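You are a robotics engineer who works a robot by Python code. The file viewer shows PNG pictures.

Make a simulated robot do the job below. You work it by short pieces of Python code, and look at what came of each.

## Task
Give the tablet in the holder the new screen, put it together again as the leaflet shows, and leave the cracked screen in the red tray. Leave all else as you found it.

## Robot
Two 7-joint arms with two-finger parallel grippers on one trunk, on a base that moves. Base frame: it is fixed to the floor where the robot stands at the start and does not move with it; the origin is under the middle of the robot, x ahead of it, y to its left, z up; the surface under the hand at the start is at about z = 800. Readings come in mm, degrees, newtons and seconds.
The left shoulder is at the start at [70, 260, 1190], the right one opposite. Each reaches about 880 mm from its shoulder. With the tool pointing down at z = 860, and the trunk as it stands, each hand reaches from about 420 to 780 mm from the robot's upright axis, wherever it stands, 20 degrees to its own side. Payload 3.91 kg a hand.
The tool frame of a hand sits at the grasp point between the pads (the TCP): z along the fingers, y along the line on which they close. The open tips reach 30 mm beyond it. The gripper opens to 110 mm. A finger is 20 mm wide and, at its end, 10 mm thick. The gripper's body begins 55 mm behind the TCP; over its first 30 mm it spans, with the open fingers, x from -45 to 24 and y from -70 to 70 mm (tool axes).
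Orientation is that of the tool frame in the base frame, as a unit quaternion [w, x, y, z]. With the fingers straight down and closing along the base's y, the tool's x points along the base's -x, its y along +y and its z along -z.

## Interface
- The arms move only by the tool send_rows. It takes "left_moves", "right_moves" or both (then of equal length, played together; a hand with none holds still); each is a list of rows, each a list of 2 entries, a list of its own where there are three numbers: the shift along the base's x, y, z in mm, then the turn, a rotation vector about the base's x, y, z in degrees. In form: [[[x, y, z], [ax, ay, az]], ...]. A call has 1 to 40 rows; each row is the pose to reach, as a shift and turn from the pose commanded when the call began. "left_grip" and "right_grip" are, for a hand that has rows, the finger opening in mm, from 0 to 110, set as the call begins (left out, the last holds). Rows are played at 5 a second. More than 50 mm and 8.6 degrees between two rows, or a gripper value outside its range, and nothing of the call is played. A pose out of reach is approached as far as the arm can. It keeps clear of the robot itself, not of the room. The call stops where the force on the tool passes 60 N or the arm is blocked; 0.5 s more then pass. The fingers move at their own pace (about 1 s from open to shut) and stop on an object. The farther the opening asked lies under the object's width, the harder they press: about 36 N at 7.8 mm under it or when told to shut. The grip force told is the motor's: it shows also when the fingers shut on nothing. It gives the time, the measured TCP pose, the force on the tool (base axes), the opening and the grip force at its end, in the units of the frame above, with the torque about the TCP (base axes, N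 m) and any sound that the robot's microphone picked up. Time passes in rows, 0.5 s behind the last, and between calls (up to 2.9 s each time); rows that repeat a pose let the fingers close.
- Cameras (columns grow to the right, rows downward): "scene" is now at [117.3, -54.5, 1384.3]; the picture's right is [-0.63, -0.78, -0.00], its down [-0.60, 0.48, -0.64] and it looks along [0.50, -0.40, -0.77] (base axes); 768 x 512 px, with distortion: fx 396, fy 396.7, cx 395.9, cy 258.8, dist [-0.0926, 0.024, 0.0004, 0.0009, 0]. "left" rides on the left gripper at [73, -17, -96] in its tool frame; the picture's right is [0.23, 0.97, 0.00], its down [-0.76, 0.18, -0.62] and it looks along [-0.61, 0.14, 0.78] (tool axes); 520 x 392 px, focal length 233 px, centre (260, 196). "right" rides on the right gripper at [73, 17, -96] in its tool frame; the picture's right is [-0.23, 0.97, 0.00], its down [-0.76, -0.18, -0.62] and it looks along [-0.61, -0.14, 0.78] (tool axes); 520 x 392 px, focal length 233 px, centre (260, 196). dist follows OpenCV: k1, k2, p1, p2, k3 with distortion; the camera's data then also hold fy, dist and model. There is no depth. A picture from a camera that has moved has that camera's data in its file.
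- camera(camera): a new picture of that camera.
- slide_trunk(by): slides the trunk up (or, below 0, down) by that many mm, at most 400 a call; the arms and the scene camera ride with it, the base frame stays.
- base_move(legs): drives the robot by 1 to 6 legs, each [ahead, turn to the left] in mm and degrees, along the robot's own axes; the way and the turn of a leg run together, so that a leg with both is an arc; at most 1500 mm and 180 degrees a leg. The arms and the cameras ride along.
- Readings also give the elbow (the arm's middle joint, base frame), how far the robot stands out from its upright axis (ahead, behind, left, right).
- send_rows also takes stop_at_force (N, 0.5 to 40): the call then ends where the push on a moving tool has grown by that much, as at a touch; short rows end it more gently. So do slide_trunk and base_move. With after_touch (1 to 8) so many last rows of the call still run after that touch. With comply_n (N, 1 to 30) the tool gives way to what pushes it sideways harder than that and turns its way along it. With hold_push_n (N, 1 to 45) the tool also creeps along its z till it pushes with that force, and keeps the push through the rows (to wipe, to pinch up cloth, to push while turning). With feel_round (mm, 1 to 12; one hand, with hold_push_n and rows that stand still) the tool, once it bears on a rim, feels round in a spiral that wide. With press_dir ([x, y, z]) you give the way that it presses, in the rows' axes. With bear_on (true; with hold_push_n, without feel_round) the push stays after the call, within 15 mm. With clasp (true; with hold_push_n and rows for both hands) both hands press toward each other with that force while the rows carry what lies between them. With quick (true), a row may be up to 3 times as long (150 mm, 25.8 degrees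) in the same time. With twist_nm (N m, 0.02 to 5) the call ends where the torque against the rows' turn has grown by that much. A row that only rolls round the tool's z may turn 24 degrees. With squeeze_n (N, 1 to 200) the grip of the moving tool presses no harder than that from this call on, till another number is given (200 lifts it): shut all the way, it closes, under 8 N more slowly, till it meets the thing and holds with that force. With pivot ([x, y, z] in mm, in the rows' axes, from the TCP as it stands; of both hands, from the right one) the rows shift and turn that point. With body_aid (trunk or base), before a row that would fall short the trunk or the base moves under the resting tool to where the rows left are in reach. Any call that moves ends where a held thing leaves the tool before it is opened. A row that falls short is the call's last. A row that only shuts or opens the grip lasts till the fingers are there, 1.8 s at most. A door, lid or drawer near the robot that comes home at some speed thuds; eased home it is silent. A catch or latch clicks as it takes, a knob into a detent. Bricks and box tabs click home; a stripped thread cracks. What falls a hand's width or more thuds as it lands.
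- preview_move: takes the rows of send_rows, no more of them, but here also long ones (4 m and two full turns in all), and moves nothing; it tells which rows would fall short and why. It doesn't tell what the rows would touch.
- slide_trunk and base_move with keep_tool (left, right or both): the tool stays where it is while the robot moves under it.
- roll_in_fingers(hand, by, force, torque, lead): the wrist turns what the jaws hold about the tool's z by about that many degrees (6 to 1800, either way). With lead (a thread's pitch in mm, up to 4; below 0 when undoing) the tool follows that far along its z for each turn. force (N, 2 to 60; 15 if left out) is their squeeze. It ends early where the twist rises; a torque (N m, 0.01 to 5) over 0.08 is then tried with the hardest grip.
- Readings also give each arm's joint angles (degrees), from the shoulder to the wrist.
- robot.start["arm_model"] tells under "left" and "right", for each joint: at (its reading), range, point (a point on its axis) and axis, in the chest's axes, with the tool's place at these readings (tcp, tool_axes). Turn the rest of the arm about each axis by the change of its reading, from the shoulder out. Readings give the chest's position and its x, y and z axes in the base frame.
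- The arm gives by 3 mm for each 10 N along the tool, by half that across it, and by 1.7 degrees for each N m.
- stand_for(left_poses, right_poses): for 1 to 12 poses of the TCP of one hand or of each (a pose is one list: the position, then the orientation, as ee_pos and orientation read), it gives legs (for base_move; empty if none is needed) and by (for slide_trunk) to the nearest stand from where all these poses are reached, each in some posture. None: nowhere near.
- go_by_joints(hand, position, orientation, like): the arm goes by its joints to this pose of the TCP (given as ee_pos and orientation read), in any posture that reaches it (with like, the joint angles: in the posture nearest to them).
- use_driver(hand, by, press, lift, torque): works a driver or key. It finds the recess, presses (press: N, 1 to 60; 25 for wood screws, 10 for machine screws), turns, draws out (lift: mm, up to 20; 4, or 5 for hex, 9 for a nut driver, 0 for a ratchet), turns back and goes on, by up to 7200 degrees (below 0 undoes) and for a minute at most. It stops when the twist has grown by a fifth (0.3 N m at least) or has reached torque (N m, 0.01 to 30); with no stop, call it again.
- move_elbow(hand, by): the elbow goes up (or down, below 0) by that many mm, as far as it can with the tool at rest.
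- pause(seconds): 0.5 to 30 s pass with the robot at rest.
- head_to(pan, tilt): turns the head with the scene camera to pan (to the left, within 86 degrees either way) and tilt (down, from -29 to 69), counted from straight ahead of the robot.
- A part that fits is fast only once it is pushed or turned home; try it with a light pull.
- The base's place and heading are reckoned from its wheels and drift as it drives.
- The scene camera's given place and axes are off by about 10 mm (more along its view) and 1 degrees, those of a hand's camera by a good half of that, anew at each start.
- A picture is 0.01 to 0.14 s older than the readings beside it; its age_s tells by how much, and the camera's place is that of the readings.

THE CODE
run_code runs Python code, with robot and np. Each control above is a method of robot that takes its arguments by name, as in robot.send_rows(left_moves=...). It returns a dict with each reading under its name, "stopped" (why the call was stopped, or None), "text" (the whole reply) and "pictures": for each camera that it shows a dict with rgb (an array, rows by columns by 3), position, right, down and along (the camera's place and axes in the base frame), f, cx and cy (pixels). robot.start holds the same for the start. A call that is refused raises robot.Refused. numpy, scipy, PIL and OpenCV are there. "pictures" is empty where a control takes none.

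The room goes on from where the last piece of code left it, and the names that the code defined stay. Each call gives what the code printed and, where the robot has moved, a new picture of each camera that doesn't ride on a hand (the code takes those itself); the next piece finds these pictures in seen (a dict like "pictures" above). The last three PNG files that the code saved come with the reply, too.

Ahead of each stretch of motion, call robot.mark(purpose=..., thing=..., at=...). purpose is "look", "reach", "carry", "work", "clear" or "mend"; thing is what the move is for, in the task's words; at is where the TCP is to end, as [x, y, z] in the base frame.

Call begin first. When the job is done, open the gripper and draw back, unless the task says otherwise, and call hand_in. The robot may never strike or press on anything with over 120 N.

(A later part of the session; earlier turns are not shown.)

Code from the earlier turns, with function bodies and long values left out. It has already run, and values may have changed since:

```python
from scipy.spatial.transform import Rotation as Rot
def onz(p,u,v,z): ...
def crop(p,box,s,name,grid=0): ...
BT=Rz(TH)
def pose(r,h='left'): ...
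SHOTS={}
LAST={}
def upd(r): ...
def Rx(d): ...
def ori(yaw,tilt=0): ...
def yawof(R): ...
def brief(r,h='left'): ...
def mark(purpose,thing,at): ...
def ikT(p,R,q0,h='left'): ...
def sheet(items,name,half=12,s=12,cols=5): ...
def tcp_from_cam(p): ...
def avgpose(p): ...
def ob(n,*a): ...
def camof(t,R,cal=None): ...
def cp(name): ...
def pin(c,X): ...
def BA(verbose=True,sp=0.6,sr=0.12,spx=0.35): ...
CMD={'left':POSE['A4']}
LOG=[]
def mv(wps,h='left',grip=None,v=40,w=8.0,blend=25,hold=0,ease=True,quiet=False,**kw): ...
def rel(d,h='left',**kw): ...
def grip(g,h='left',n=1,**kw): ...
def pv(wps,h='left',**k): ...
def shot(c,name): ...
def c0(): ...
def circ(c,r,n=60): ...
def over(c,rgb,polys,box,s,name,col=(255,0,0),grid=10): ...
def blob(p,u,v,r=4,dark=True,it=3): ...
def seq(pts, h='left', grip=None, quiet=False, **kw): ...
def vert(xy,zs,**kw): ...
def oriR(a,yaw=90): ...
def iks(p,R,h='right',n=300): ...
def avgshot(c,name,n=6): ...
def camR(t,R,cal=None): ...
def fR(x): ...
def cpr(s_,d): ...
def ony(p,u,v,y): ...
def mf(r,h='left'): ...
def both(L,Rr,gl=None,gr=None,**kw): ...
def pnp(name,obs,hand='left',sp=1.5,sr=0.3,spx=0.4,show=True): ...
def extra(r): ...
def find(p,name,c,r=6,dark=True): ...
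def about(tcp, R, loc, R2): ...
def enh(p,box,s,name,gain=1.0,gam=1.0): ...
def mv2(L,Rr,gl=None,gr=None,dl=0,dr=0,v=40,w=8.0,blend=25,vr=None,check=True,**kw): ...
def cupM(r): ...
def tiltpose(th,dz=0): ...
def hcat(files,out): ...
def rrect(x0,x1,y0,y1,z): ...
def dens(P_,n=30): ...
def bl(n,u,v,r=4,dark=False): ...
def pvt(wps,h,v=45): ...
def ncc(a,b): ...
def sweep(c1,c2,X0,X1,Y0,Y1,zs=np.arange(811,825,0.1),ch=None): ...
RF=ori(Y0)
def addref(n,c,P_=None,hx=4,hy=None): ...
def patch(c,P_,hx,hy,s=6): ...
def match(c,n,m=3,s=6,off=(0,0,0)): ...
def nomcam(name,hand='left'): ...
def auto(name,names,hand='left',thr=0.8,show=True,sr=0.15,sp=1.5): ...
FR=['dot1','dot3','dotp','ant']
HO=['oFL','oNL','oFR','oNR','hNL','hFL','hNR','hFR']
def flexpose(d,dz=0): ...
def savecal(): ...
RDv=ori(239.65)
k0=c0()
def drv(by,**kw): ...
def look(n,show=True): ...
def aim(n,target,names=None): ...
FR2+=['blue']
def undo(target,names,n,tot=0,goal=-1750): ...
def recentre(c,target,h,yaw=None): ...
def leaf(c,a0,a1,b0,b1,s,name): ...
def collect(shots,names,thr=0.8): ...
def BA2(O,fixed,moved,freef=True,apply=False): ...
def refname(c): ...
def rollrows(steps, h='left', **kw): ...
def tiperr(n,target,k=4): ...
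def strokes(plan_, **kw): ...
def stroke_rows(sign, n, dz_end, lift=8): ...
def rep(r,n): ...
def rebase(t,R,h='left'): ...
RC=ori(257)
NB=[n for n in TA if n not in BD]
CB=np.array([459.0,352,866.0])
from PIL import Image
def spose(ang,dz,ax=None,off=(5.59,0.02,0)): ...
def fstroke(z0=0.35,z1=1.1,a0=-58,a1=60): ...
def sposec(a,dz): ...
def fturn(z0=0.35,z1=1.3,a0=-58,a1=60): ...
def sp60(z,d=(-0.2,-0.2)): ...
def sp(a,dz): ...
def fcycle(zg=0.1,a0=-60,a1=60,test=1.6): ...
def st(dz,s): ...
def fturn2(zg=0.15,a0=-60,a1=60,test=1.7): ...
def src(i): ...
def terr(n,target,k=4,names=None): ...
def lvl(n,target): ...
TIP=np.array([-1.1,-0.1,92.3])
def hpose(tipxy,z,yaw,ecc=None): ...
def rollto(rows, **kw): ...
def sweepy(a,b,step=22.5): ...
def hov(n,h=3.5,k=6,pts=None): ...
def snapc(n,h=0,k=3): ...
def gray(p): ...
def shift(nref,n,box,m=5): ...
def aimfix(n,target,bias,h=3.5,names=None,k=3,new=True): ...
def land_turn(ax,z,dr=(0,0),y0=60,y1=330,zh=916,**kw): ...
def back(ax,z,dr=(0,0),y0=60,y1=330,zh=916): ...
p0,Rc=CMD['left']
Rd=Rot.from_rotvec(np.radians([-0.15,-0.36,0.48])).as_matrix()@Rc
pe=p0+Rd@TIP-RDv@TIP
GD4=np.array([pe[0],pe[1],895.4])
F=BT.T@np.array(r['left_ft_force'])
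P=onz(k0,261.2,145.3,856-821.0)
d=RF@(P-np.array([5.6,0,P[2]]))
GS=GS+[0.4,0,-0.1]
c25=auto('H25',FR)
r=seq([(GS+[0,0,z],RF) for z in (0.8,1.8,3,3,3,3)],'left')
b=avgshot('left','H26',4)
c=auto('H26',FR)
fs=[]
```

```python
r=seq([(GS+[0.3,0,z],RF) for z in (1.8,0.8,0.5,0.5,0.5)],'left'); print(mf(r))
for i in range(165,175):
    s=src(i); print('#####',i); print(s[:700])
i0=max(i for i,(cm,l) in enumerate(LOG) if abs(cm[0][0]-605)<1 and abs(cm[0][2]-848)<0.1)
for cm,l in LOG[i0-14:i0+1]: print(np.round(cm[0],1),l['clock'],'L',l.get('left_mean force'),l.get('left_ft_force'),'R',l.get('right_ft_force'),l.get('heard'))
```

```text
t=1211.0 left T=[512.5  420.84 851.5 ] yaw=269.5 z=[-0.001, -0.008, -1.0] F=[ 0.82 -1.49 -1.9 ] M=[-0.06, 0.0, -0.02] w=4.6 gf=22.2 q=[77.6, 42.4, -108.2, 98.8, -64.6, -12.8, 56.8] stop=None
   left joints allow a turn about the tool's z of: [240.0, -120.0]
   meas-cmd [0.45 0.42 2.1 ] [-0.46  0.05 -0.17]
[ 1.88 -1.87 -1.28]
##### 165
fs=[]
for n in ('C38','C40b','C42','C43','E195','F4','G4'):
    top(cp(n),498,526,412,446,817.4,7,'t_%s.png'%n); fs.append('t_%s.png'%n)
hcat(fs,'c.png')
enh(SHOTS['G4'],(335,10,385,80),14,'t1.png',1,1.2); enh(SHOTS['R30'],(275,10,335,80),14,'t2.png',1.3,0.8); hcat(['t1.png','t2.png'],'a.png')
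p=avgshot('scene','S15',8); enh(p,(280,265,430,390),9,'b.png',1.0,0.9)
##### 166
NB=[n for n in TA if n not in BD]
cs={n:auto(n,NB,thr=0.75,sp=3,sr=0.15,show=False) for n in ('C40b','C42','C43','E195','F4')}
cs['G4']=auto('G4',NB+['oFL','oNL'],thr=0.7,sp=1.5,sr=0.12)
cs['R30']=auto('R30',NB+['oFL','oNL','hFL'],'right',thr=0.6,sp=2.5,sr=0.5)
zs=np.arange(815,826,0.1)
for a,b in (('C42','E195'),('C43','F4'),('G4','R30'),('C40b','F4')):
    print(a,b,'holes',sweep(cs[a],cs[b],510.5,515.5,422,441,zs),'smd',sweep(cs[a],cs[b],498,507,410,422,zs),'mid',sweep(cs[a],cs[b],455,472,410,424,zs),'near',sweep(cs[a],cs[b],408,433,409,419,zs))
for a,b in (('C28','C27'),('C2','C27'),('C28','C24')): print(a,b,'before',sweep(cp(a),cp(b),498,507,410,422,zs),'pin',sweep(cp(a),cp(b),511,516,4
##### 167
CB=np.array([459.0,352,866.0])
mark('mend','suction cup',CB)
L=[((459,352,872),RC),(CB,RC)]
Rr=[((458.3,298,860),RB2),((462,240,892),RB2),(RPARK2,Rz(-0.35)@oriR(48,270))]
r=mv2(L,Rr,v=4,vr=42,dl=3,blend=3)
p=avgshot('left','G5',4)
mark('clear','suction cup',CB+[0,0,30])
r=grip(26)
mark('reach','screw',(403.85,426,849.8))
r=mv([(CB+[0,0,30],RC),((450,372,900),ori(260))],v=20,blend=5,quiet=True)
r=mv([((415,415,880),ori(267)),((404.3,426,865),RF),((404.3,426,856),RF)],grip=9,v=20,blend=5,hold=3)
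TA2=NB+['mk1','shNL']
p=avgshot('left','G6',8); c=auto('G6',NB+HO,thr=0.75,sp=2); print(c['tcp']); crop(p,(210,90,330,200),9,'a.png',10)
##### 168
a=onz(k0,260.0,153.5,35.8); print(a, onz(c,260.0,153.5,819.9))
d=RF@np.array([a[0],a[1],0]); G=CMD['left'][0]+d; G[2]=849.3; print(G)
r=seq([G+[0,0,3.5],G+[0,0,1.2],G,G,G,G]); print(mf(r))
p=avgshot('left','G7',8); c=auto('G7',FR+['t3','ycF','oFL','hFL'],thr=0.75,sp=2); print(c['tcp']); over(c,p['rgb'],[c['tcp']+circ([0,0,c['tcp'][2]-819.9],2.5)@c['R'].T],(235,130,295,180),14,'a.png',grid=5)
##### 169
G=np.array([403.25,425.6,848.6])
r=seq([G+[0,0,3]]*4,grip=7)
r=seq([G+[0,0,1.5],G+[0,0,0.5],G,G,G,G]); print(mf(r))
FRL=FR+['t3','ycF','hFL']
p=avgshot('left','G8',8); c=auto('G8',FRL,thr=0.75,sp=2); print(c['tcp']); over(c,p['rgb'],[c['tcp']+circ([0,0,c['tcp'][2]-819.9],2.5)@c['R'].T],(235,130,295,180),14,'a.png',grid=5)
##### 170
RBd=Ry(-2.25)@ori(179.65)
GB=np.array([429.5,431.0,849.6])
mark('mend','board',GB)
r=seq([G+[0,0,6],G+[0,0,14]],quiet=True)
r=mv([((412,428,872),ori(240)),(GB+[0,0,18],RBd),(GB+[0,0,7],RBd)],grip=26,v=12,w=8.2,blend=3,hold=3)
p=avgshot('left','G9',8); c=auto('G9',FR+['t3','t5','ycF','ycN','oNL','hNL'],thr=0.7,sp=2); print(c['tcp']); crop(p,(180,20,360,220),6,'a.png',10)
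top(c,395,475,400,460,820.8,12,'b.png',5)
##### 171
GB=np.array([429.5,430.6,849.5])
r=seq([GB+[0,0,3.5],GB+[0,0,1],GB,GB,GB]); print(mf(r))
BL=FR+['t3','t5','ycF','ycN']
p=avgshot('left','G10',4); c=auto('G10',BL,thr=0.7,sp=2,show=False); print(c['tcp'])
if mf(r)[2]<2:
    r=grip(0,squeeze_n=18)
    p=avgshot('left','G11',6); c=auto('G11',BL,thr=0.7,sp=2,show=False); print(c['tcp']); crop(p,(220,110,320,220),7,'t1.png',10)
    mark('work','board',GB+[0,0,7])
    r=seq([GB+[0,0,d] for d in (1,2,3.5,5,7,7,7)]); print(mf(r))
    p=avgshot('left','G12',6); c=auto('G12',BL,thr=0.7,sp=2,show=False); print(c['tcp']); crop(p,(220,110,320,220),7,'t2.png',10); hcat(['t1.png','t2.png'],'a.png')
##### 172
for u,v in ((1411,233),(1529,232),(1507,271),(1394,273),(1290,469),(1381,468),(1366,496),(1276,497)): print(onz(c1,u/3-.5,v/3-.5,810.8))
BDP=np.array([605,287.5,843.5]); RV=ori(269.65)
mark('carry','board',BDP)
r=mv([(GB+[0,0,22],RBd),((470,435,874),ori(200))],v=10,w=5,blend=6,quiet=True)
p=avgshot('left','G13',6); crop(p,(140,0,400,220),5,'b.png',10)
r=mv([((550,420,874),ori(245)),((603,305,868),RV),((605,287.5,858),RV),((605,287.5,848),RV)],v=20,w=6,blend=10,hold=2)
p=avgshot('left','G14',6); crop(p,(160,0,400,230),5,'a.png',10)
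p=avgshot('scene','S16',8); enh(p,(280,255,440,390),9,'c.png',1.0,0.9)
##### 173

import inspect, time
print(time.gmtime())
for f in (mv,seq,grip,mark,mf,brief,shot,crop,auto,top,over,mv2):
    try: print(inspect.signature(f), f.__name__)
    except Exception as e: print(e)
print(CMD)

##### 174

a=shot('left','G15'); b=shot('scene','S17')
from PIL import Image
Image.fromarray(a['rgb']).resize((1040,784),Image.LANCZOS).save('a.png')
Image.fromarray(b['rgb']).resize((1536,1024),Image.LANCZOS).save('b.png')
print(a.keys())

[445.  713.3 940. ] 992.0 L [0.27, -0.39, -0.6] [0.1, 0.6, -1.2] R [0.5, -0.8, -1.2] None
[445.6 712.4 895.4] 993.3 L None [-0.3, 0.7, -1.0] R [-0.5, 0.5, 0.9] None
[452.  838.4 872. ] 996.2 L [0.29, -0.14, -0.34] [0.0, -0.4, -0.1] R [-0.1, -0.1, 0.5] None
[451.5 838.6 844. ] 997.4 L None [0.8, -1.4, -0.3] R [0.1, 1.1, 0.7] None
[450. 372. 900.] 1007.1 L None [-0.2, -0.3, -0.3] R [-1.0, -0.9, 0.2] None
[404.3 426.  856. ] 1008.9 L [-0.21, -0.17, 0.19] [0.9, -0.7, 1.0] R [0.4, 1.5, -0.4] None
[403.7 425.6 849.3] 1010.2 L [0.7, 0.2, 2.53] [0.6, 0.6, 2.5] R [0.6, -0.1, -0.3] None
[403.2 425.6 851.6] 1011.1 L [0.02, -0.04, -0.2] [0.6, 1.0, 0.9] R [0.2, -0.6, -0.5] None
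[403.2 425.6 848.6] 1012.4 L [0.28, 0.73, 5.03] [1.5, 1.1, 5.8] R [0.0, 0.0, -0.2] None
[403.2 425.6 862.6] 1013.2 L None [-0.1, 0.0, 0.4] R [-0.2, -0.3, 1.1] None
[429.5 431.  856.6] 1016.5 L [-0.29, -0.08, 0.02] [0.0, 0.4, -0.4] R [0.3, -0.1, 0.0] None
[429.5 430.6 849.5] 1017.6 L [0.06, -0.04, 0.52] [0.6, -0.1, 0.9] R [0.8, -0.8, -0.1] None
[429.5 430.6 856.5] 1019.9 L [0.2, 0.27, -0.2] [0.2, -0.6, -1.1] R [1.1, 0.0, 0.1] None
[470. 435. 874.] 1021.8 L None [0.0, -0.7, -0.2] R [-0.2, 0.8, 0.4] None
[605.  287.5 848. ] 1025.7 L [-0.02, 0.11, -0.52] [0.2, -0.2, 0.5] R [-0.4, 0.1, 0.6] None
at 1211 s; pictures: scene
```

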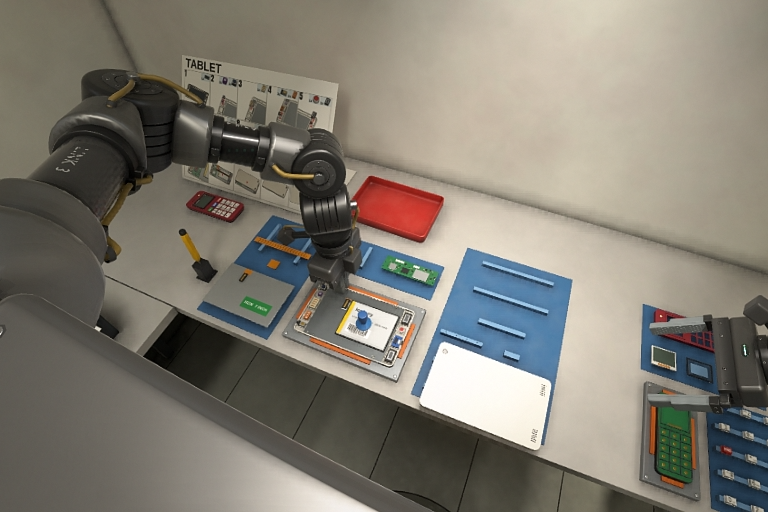

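```python
r=upd(robot.pause(seconds=1.0)); print(mf(r)); brief(r); print(r['chest position'], CMD['left'][0])
b=avgshot('left','H27',4); c=auto('H27',FR); print(c['tcp']); ch=auto('H27',HO); print(ch['tcp'])
for n in ('H24','H25','H26'): ch=auto(n,HO,show=False); print(n,ch['tcp'],SHOTS[n]['cmd'][0])
fs=[]
for n in ('H25','H26','H27'): enh(SHOTS[n],(240,125,290,175),12,n+'.png',1.6); fs.append(n+'.png')
hcat(fs,'a.png')
```

```text
[ 0.98 -1.83 -1.37]
t=1212.0 left T=[512.5  420.84 851.5 ] yaw=269.5 z=[-0.001, -0.008, -1.0] F=[ 1.18 -1.76 -1.4 ] M=[-0.09, -0.04, 0.02] w=4.6 gf=22.4 q=[77.6, 42.4, -108.2, 98.8, -64.5, -12.8, 56.8] stop=None
[130.2, -1.1, 1290.5] [512.04 420.42 849.4 ]
H27 camTCP-cmd [ 1.39 -0.33 -1.45] [-0.36  0.02 -0.23]
H27 true-cmd [ 1.43  0.33 -0.77 -0.   -0.08 -0.26] res px {'dot1': [0.0, -0.3], 'dot3': [0.3, -0.4], 'dotp': [0.1, 0.1], 'ant': [-0.5, 1.9]}
[513.47 420.75 848.63]
H27 true-cmd [ 0.56  0.32 -0.58  0.   -0.02 -0.01] res px {'oNL': [0.0, -0.0]}
[512.6  420.74 848.82]
H24 [511.95 420.53 849.13] [511.34 420.42 849.  ]
H25 [512.36 420.56 848.36] [511.74 420.42 848.9 ]
H26 [512.53 419.69 851.18] [511.74 420.42 851.9 ]
at 1212 s; pictures: scene, a.png
```

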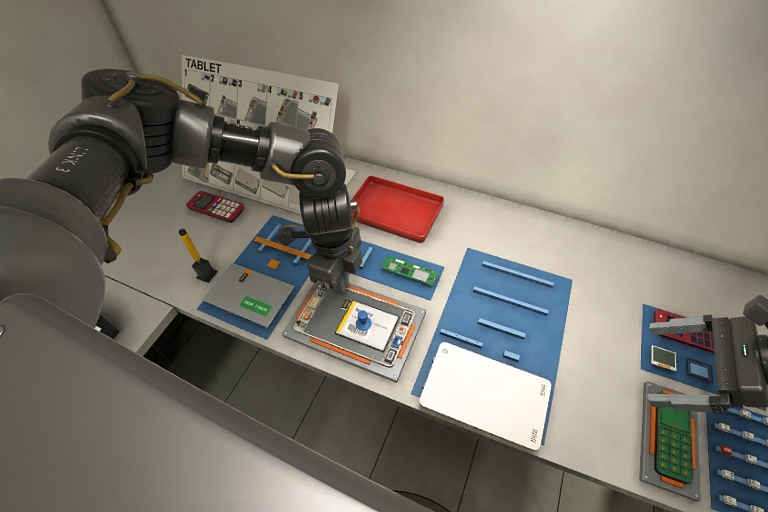

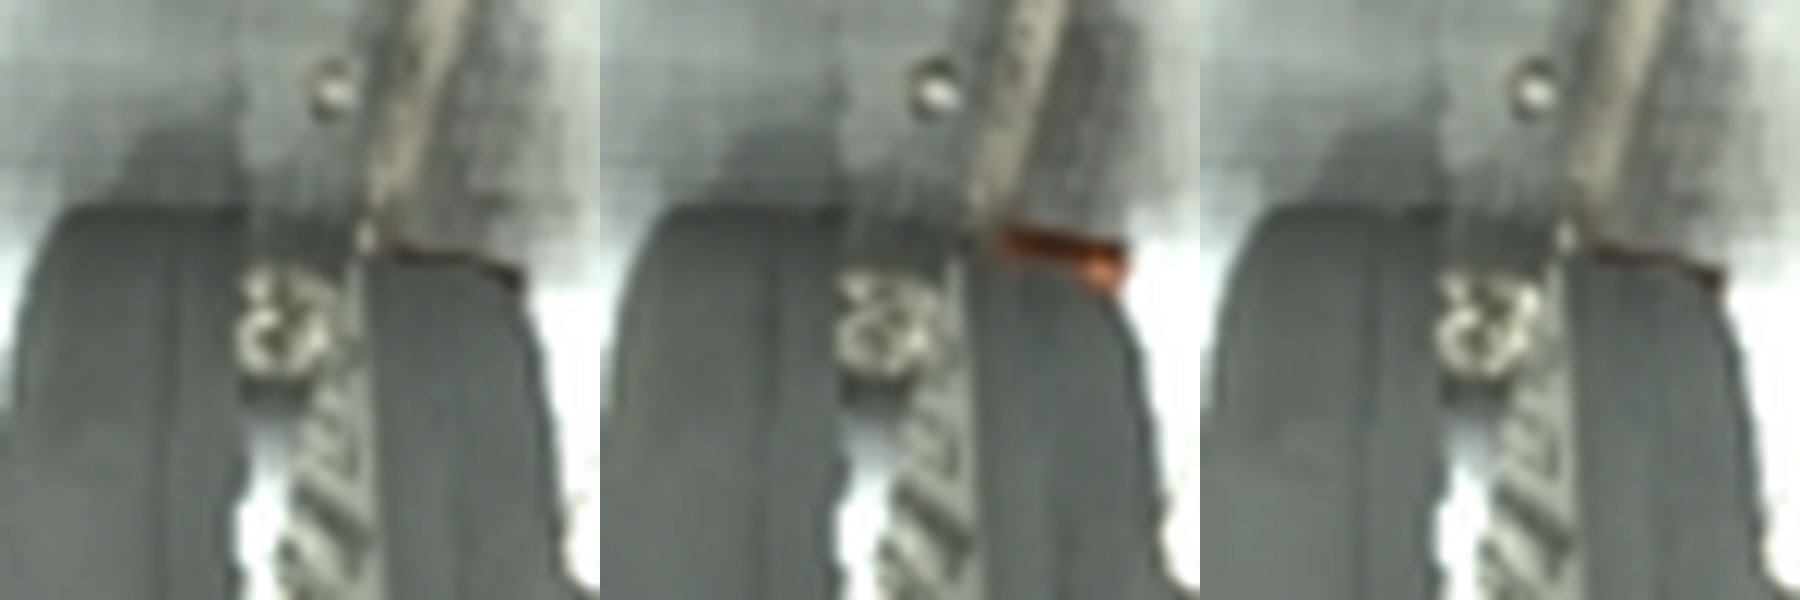

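```python
mark('mend','screw',GS+[5,3,2])
G1_=GS+[0.6,-0.6,0]
r=seq([(G1_+[0,0,0.5],RF)]*4,'left',quiet=True); print('null',mf(r))
Ph=onz(k0,263.3,152.3,28.0); print(Ph)
SAX=G1_+RF@np.array([Ph[0],0,0]); OFF=(Ph[0],0,0)
def sq(a,dz): return spose(a,dz,SAX,OFF)
r=seq([sq(a,0.8+a/40) for a in (5,11,17,23,29,35,40,40,40,40)],'left'); print(mf(r))
```

```text
null [1.22 1.29 0.44]
[ 5.17  0.29 28.  ]
t=1215.0 left T=[516.12 421.64 849.9 ] yaw=309.4 z=[0.0, -0.002, -1.0] F=[-0.57  0.22  1.  ] M=[-0.03, -0.03, -0.04] w=4.5 gf=21.4 q=[75.4, 42.5, -103.8, 97.8, -67.7, -13.8, 95.6] stop=None
   left joints allow a turn about the tool's z of: [280.0, -80.0]
   meas-cmd [ 0.45  0.63 -0.8 ] [-0.11 -0.03 -0.28]
[0.35 0.38 0.37]
at 1215 s; pictures: scene
```

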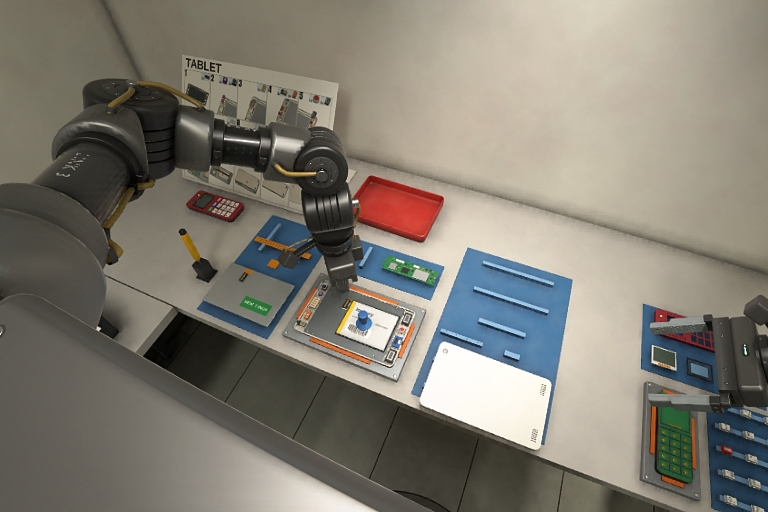

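```python
b=avgshot('left','H28',4); c=auto('H28',FR); print(c['tcp'])
r=seq([sq(40+a,1.8+a/12) for a in (5,11,17,23,29,35,41,47,53,58,58,58,58)],'left'); print(mf(r))
b=avgshot('left','H29',4); c=auto('H29',FR); print(c['tcp'])
fs=[]
for n in ('H28','H29'): enh(SHOTS[n],(235,120,295,180),14,n+'.png',1.6); fs.append(n+'.png')
hcat(fs,'a.png')
```

```text
H28 camTCP-cmd [ 1.5  -0.62 -1.87] [-0.01 -0.11 -0.38]
H28 true-cmd [ 1.28  0.6  -0.46  0.01  0.    0.1 ] res px {'dotp': [1.1, -0.7], 'ant': [-0.7, 0.6]}
[516.95 421.61 850.24]
(cmd reset from reading)
t=1216.3 left T=[517.22 423.05 852.1 ] yaw=326.1 z=[0.004, 0.002, -1.0] F=[ 0.88 -0.69 -0.1 ] M=[0.01, 0.03, 0.01] w=0.0 gf=28.0 q=[74.4, 42.8, -101.9, 97.4, -68.8, -14.3, 111.6] stop=stopped in row 5 (left hand): the held thing left the tool; the commanded pose is now the measured one
   left joints allow a turn about the tool's z of: [290.0, -60.0]
   stopped in row 5 (left hand): the held thing left the tool; the commanded pose is now the measured one
   meas-cmd [0. 0. 0.] [  0.16  -0.17 -41.54]
None
H29 camTCP-cmd [ 1.74 -1.65 -1.53] [ -0.03  -0.21 -41.72]
H29 true-cmd [0. 0. 0. 0. 0. 0.] res px {}
[517.22 423.05 852.1 ]
at 1216 s; pictures: scene, a.png
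```

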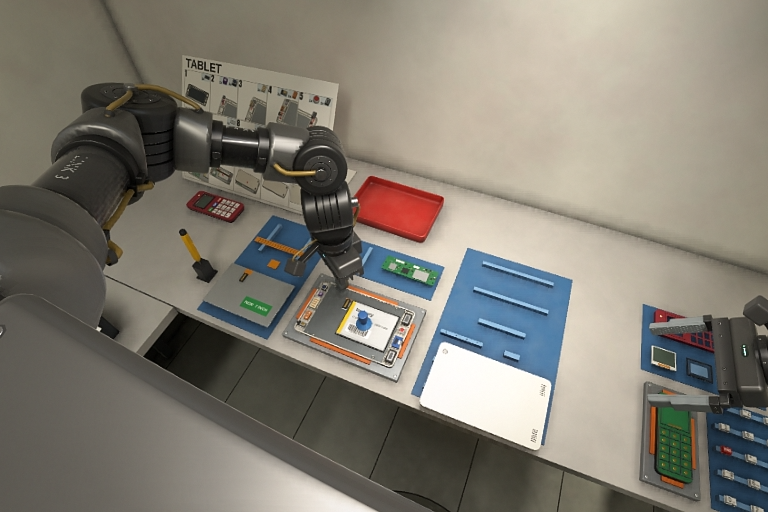

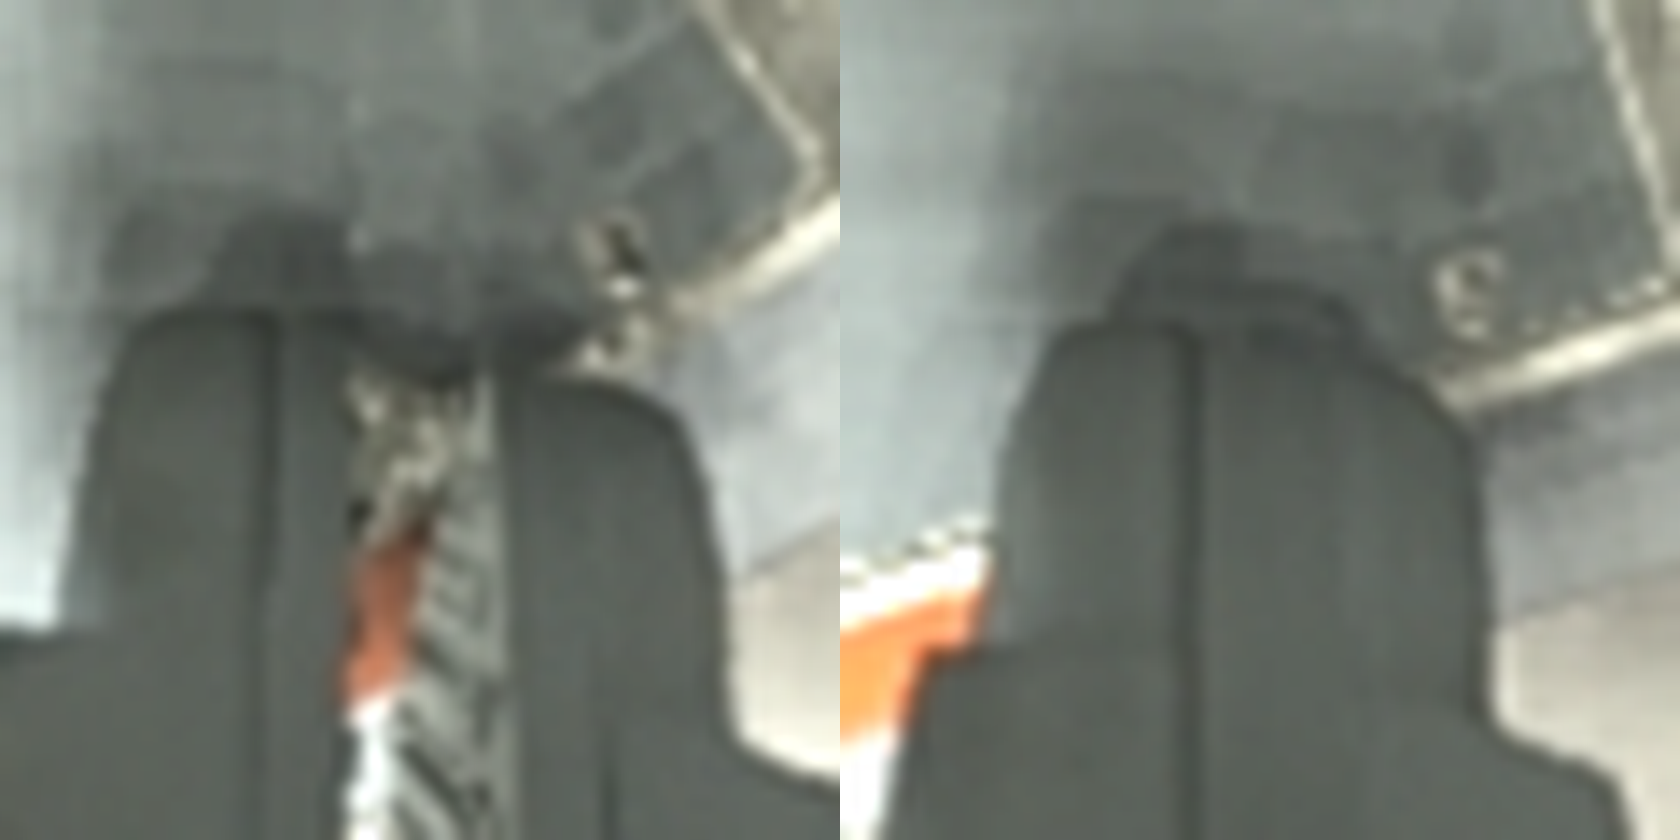

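```python
p_,R_=pose(LAST,'left'); CMD['left']=(p_,R_); print(yawof(R_))
r=seq([(p_+[0,0,1.5],R_),(p_+[0,0,3],R_),(p_+[0,0,3],R_),(p_+[0,0,3],R_)],'left',grip=16,squeeze_n=200)
b=avgshot('left','H30',8); c=auto('H30',FR+FR2); print(c['tcp'])
enh(SHOTS['H30'],(235,120,295,180),14,'t1.png',1.6); enh(SHOTS['G27'],(235,120,295,180),14,'t2.png',1.6); hcat(['t1.png','t2.png'],'a.png')
```

```text
326.11170152688464
t=1217.3 left T=[517.75 420.09 855.  ] yaw=326.1 z=[0.004, 0.002, -1.0] F=[ 0.31  0.55 -0.1 ] M=[-0.04, 0.01, 0.01] w=16.2 gf=0.1 q=[74.7, 42.8, -101.7, 97.7, -69.3, -14.1, 112.0] stop=None
   left joints allow a turn about the tool's z of: [290.0, -60.0]
   meas-cmd [ 0.53 -2.96 -0.1 ] [0. 0. 0.]
H30 camTCP-cmd [ 1.2  -2.4  -1.14] [-0.12  0.09  0.03]
H30 true-cmd [ 0.99 -1.44 -0.11 -0.03 -0.08 -0.  ] res px {'dotp': [1.4, -0.4], 'ant': [-0.9, 0.4], 'spF': [-0.1, 0.0], 'red': [-0.5, 0.4], 'blue': [0.4, -0.3]}
[518.22 421.62 854.99]
at 1217 s; pictures: scene, a.png
```

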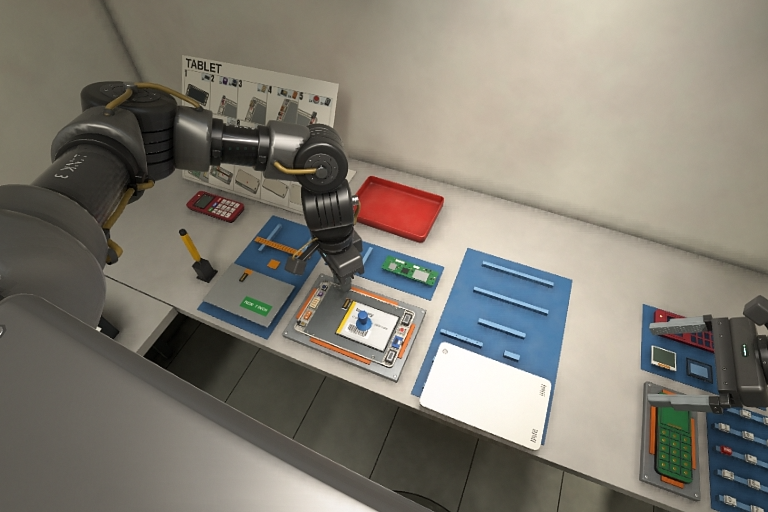

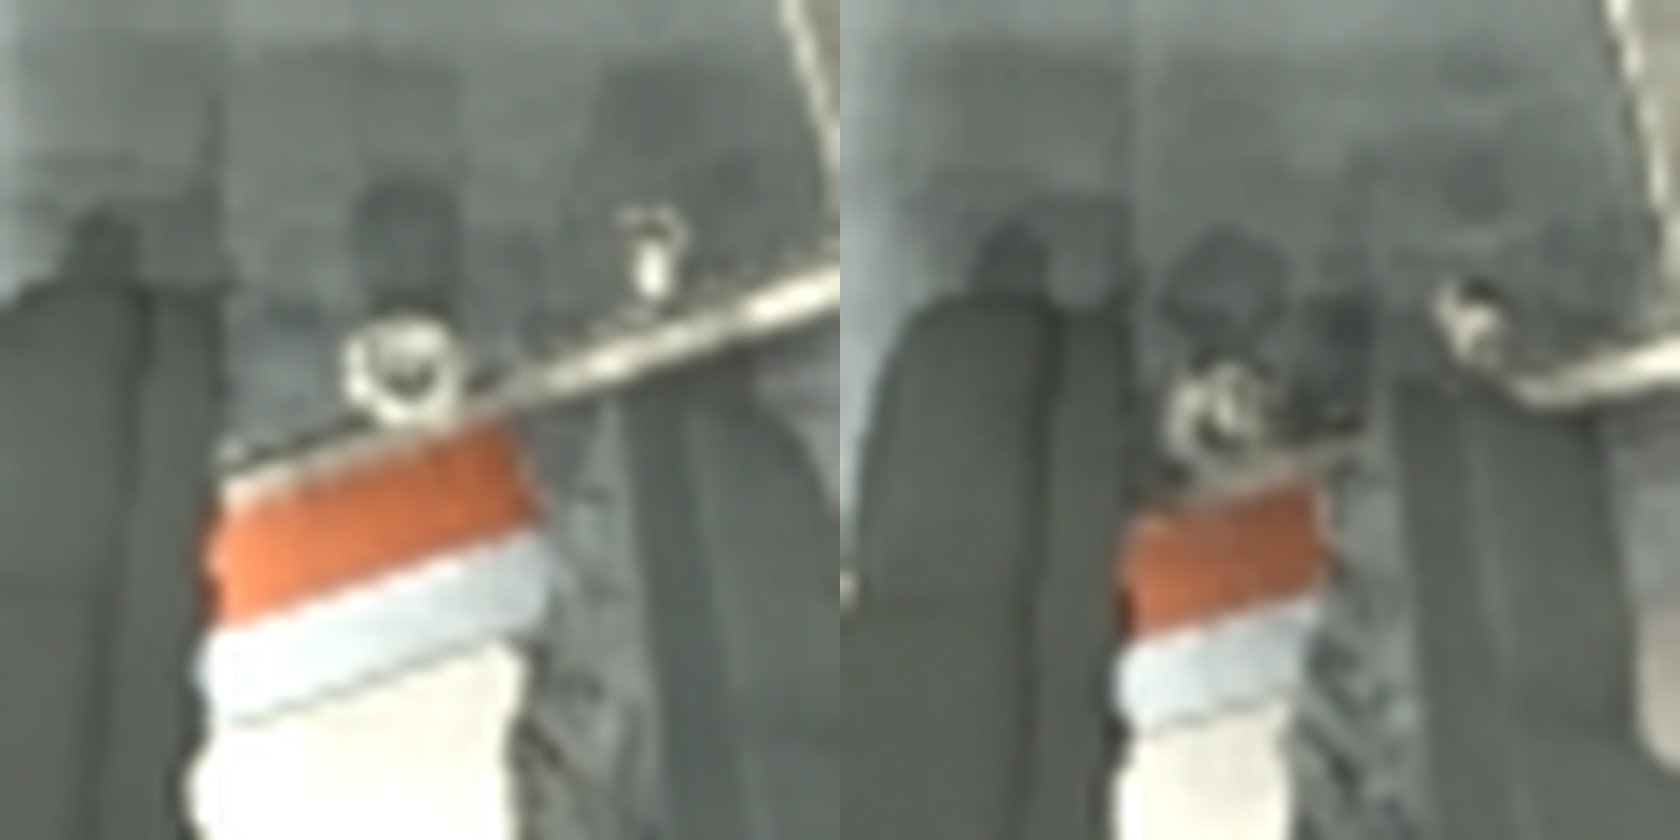

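```python
mark('reach','suction cup',CB)
r=mv([((515,418,890),ori(318)),((470,365,912),ori(268)),((459,352,897),RC)],grip=28,v=30,blend=10,hold=3)
b=avgshot('left','H31',6); c=auto('H31',NB); print(c['tcp'])
crop(b,(200,90,330,210),7,'t1.png',10); crop(SHOTS['G5'],(200,90,330,210),7,'t2.png',10); hcat(['t1.png','t2.png'],'a.png')
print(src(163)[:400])
```

```text
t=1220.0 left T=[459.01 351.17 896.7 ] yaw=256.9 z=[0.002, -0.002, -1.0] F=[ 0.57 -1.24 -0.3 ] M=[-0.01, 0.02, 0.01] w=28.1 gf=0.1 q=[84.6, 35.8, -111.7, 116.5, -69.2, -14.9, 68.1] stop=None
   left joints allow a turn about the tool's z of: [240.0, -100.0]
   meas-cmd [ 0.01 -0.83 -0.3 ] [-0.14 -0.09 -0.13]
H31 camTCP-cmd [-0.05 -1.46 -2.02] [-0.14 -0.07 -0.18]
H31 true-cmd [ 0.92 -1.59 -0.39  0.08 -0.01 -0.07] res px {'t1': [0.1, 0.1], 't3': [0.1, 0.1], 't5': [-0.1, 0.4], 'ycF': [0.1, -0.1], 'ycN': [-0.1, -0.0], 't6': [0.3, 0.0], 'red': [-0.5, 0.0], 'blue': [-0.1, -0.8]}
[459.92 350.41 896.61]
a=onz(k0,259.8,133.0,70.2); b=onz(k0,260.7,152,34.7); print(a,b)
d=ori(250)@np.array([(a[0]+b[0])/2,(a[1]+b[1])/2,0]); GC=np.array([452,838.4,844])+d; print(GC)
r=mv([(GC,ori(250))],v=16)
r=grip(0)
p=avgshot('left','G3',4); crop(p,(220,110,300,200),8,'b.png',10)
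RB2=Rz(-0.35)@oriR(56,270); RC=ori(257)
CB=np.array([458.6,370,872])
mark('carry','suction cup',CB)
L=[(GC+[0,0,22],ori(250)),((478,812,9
at 1220 s; pictures: scene, a.png
```

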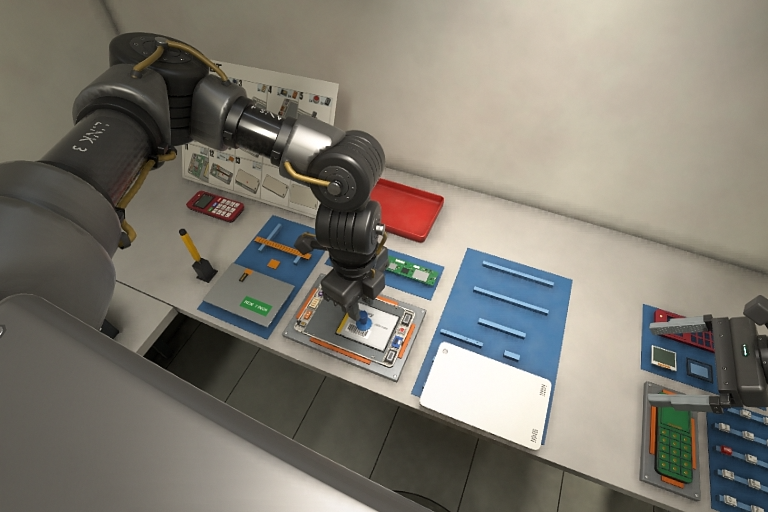

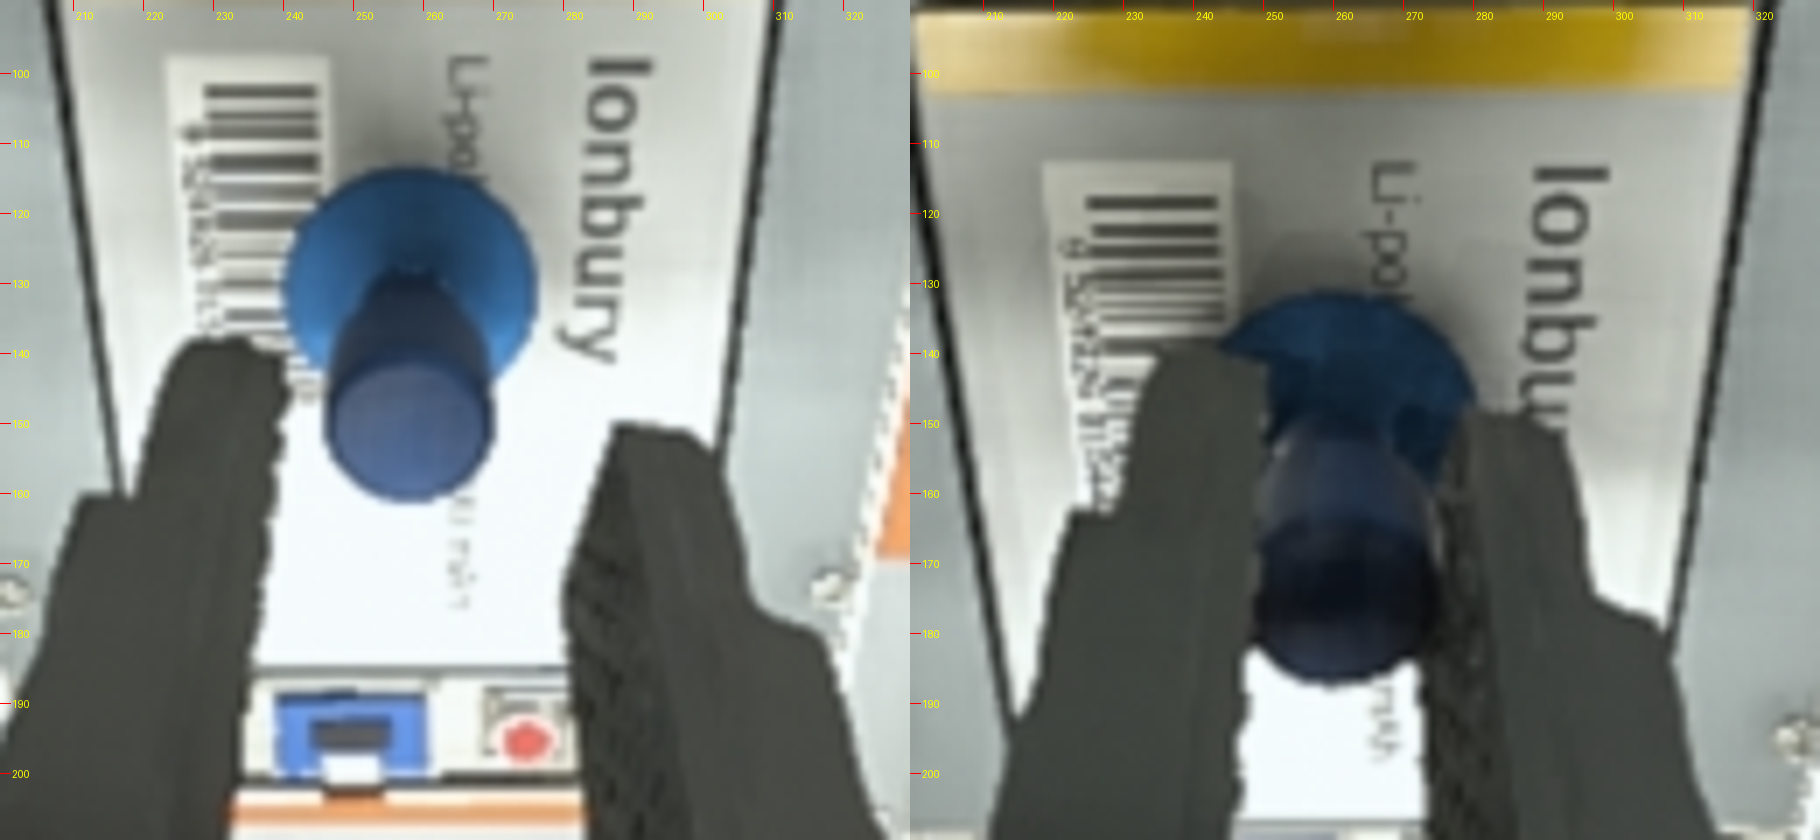

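```python
a=onz(k0,258.1,131.0,75.4); b_=onz(k0,258.0,151.0,41.0); print(a,b_)
d=RC@np.array([(a[0]+b_[0])/2,(a[1]+b_[1])/2,0]); GC2=np.array([459,352,866.0])+d; print(GC2, 'cup in tablet frame',c['tcp']+d)
r=mv([(GC2,RC)],v=16,hold=1,quiet=True)
r=grip(0)
mark('work','suction cup',GC2+[0,0,-2.2])
r=seq([(GC2+[0,0,z],RC) for z in (-1.2,-2.2,-2.2,-2.2)]); print(mf(r), r.get('heard'))
b=avgshot('left','H32',4); c=auto('H32',NB); print(c['tcp'])
Image.fromarray(np.uint8(b['rgb'])).resize((1040,784),Image.LANCZOS).save('a.png')
```

```text
[-2.29 -1.8  75.4 ] [-1.6  -1.77 41.  ]
[456.83 350.51 866.  ] cup in tablet frame [457.75 348.92 896.61]
t=1222.4 left T=[456.91 349.85 866.6 ] yaw=257.0 z=[0.002, -0.0, -1.0] F=[ 0.37  0.84 -0.6 ] M=[0.0, 0.0, -0.03] w=16.5 gf=36.0 q=[82.4, 34.7, -114.2, 113.9, -65.9, -17.0, 66.2] stop=None
   left joints allow a turn about the tool's z of: [240.0, -110.0]
t=1223.3 left T=[456.99 349.73 866.5 ] yaw=257.0 z=[0.002, -0.0, -1.0] F=[0.2  0.98 5.  ] M=[0.04, 0.02, -0.01] w=16.5 gf=36.2 q=[82.3, 34.7, -114.1, 113.7, -65.9, -17.0, 66.1] stop=None
   left joints allow a turn about the tool's z of: [240.0, -110.0]
   meas-cmd [ 0.16 -0.78  2.7 ] [-0.02 -0.11 -0.02]
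[-0.28  0.85  5.38] None
H32 camTCP-cmd [ 0.3  -2.99 -0.3 ] [-0.07 -0.16 -0.04]
H32 true-cmd [ 1.2  -1.59  1.82 -0.01  0.    0.01] res px {'t3': [0.2, 0.0], 't5': [0.1, 0.3], 'ycF': [-0.1, -0.0], 'ycN': [-0.1, -0.2]}
[458.02 348.92 865.62]
at 1223 s; pictures: scene, a.png
```

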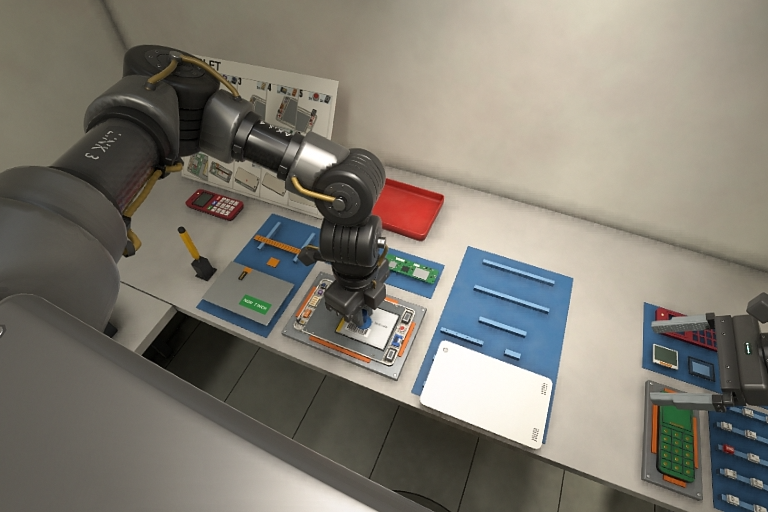

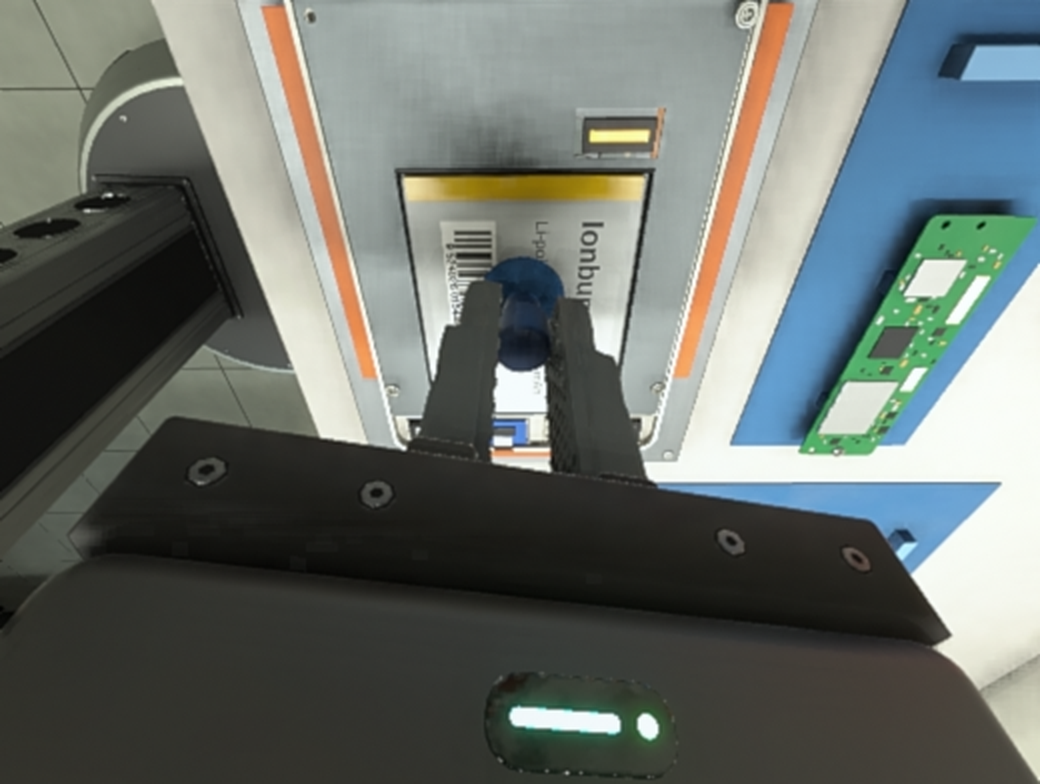

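```python
mark('work','mid-plate',GC2+[0,0,12])
r=seq([(GC2+[0,0,z],RC) for z in (-0.5,1,2.2,3.2,3.2,3.2,3.2)]); print(mf(r), r.get('heard'))
b=avgshot('left','H33',4)
crop(SHOTS['H32'],(120,0,420,240),3,'t1.png',10); crop(b,(120,0,420,240),3,'t2.png',10); hcat(['t1.png','t2.png'],'a.png')
def shifts(n0,n1):
    for nm,box in (('battery',(205,90,235,110)),('plate hole NL',(148,5,162,15)),('plate slot',(286,52,296,80)),('connector',(296,60,322,74)),('FL',(366,5,380,14)),('NR',(191,190,202,200)),('FR',(323,189,334,199)),('blue',(247,209,262,222)),('stop near',(170,175,190,195)),('rail',(468,20,500,42))):
        s_,v=shift(n0,n1,box,m=5); print('  %-14s'%nm,np.round(s_,1),round(v,2))
shifts('H32','H33')
```

```text
t=1224.8 left T=[456.24 349.58 869.4 ] yaw=257.0 z=[0.002, -0.0, -1.0] F=[-0.78 -0.35  0.1 ] M=[0.02, -0.01, -0.01] w=16.5 gf=35.9 q=[82.7, 34.8, -114.0, 114.1, -66.2, -16.8, 66.5] stop=None
   left joints allow a turn about the tool's z of: [240.0, -100.0]
   meas-cmd [-0.58 -0.93  0.2 ] [-0.02 -0.11 -0.02]
[-0.03  0.14 -0.69] None
H33 camTCP-cmd [ 1.11 -1.25 -2.91] [-0.15 -0.13 -0.05]
  battery        [0. 0.] 1.0
  plate hole NL  [ 1.3 -0.2] 0.96
  plate slot     [-1.2 -1.2] 0.98
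  connector      [-1.3 -1.2] 1.0
  FL             [-3.  -0.2] 0.95
  NR             [ 0.3 -2. ] 0.9
  FR             [-1.  -2.7] 0.85
  blue           [-0.2 -2. ] 0.93
  stop near      [ 0.  -3.7] 0.98
  rail           [-4.5 -0.5] 1.0
at 1225 s; pictures: scene, a.png
```

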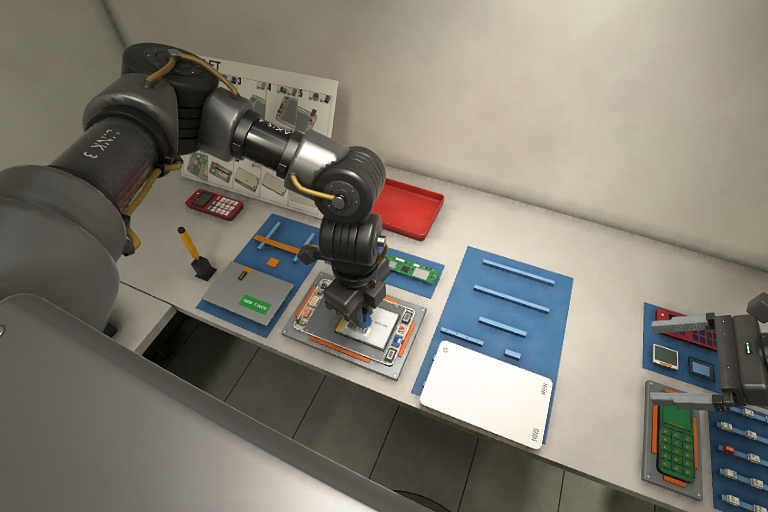

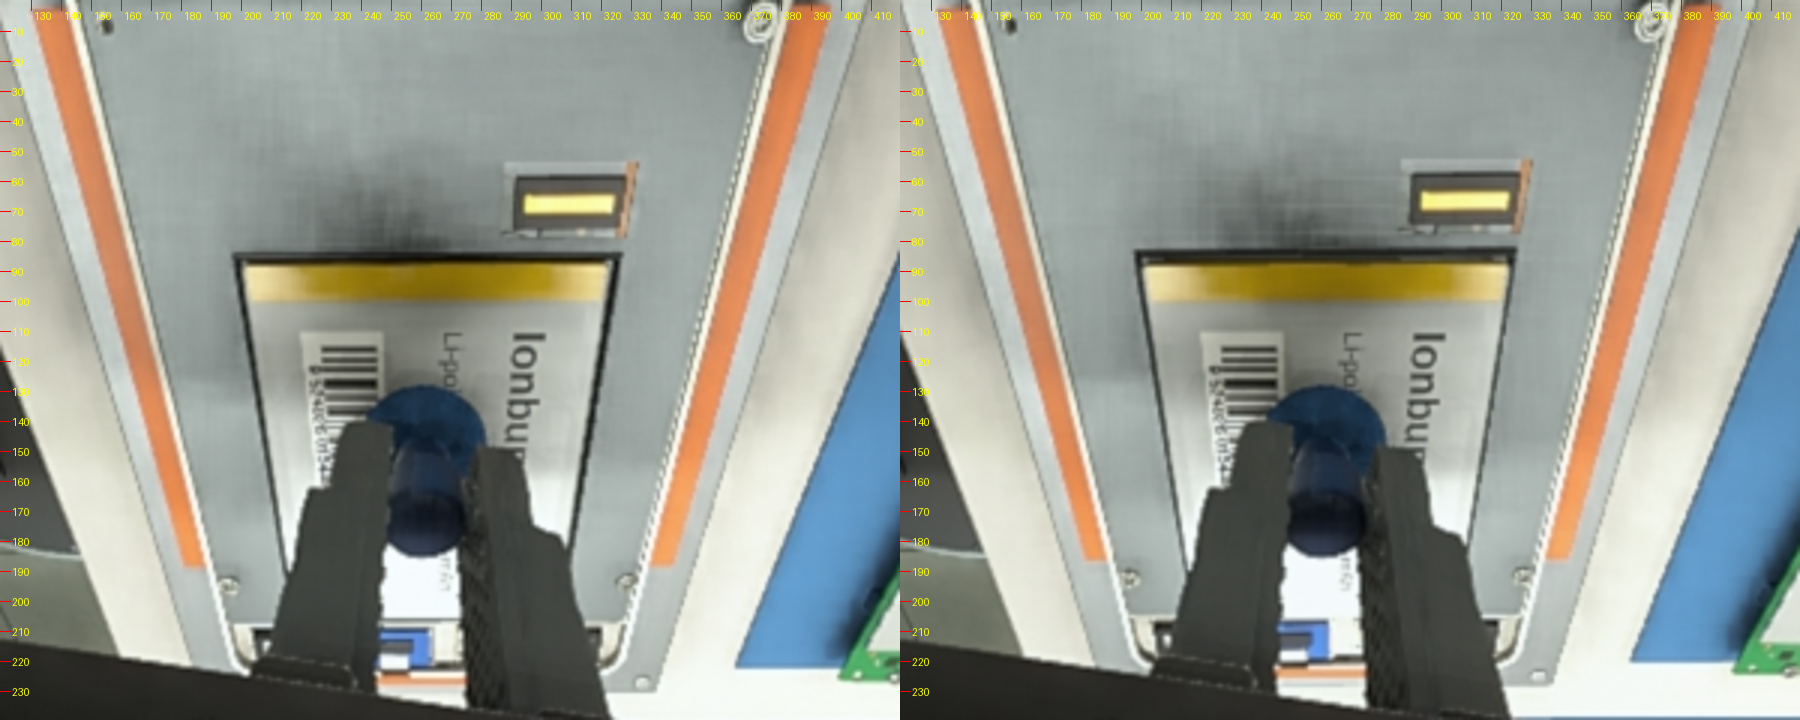

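```python
BATin=dict(cmd=GC2.copy(),true=cp('H32')['tcp'].copy())
BR=np.array([606.8,458.0,861.5])
mark('carry','battery',BR)
r=mv([(GC2+[0,0,22],RC),((520,400,892),RC),((600,455,885),RC),(BR+[0,0,12],RC),(BR+[0,0,4],RC)],v=32,blend=8,hold=2)
b=avgshot('left','H34',4)
Image.fromarray(np.uint8(b['rgb'])).resize((1040,784),Image.LANCZOS).save('a.png')
p=avgshot('scene','S19',6); crop(p,(270,220,450,390),6,'b.png',10)
```

```text
t=1227.0 left T=[605.15 456.88 865.4 ] yaw=257.0 z=[0.002, -0.0, -1.0] F=[ 0.96  0.22 -0.2 ] M=[-0.02, 0.0, 0.02] w=16.5 gf=35.8 q=[84.8, 36.4, -115.3, 76.9, -61.3, 2.1, 31.4] stop=None
   left joints allow a turn about the tool's z of: [210.0, -150.0]
   meas-cmd [-1.65 -1.12 -0.1 ] [-0.02 -0.11 -0.02]
H34 camTCP-cmd [-0.57 -2.73 -1.49] [-0.08 -0.12  0.02]
at 1227 s; pictures: scene, a.png, b.png
```

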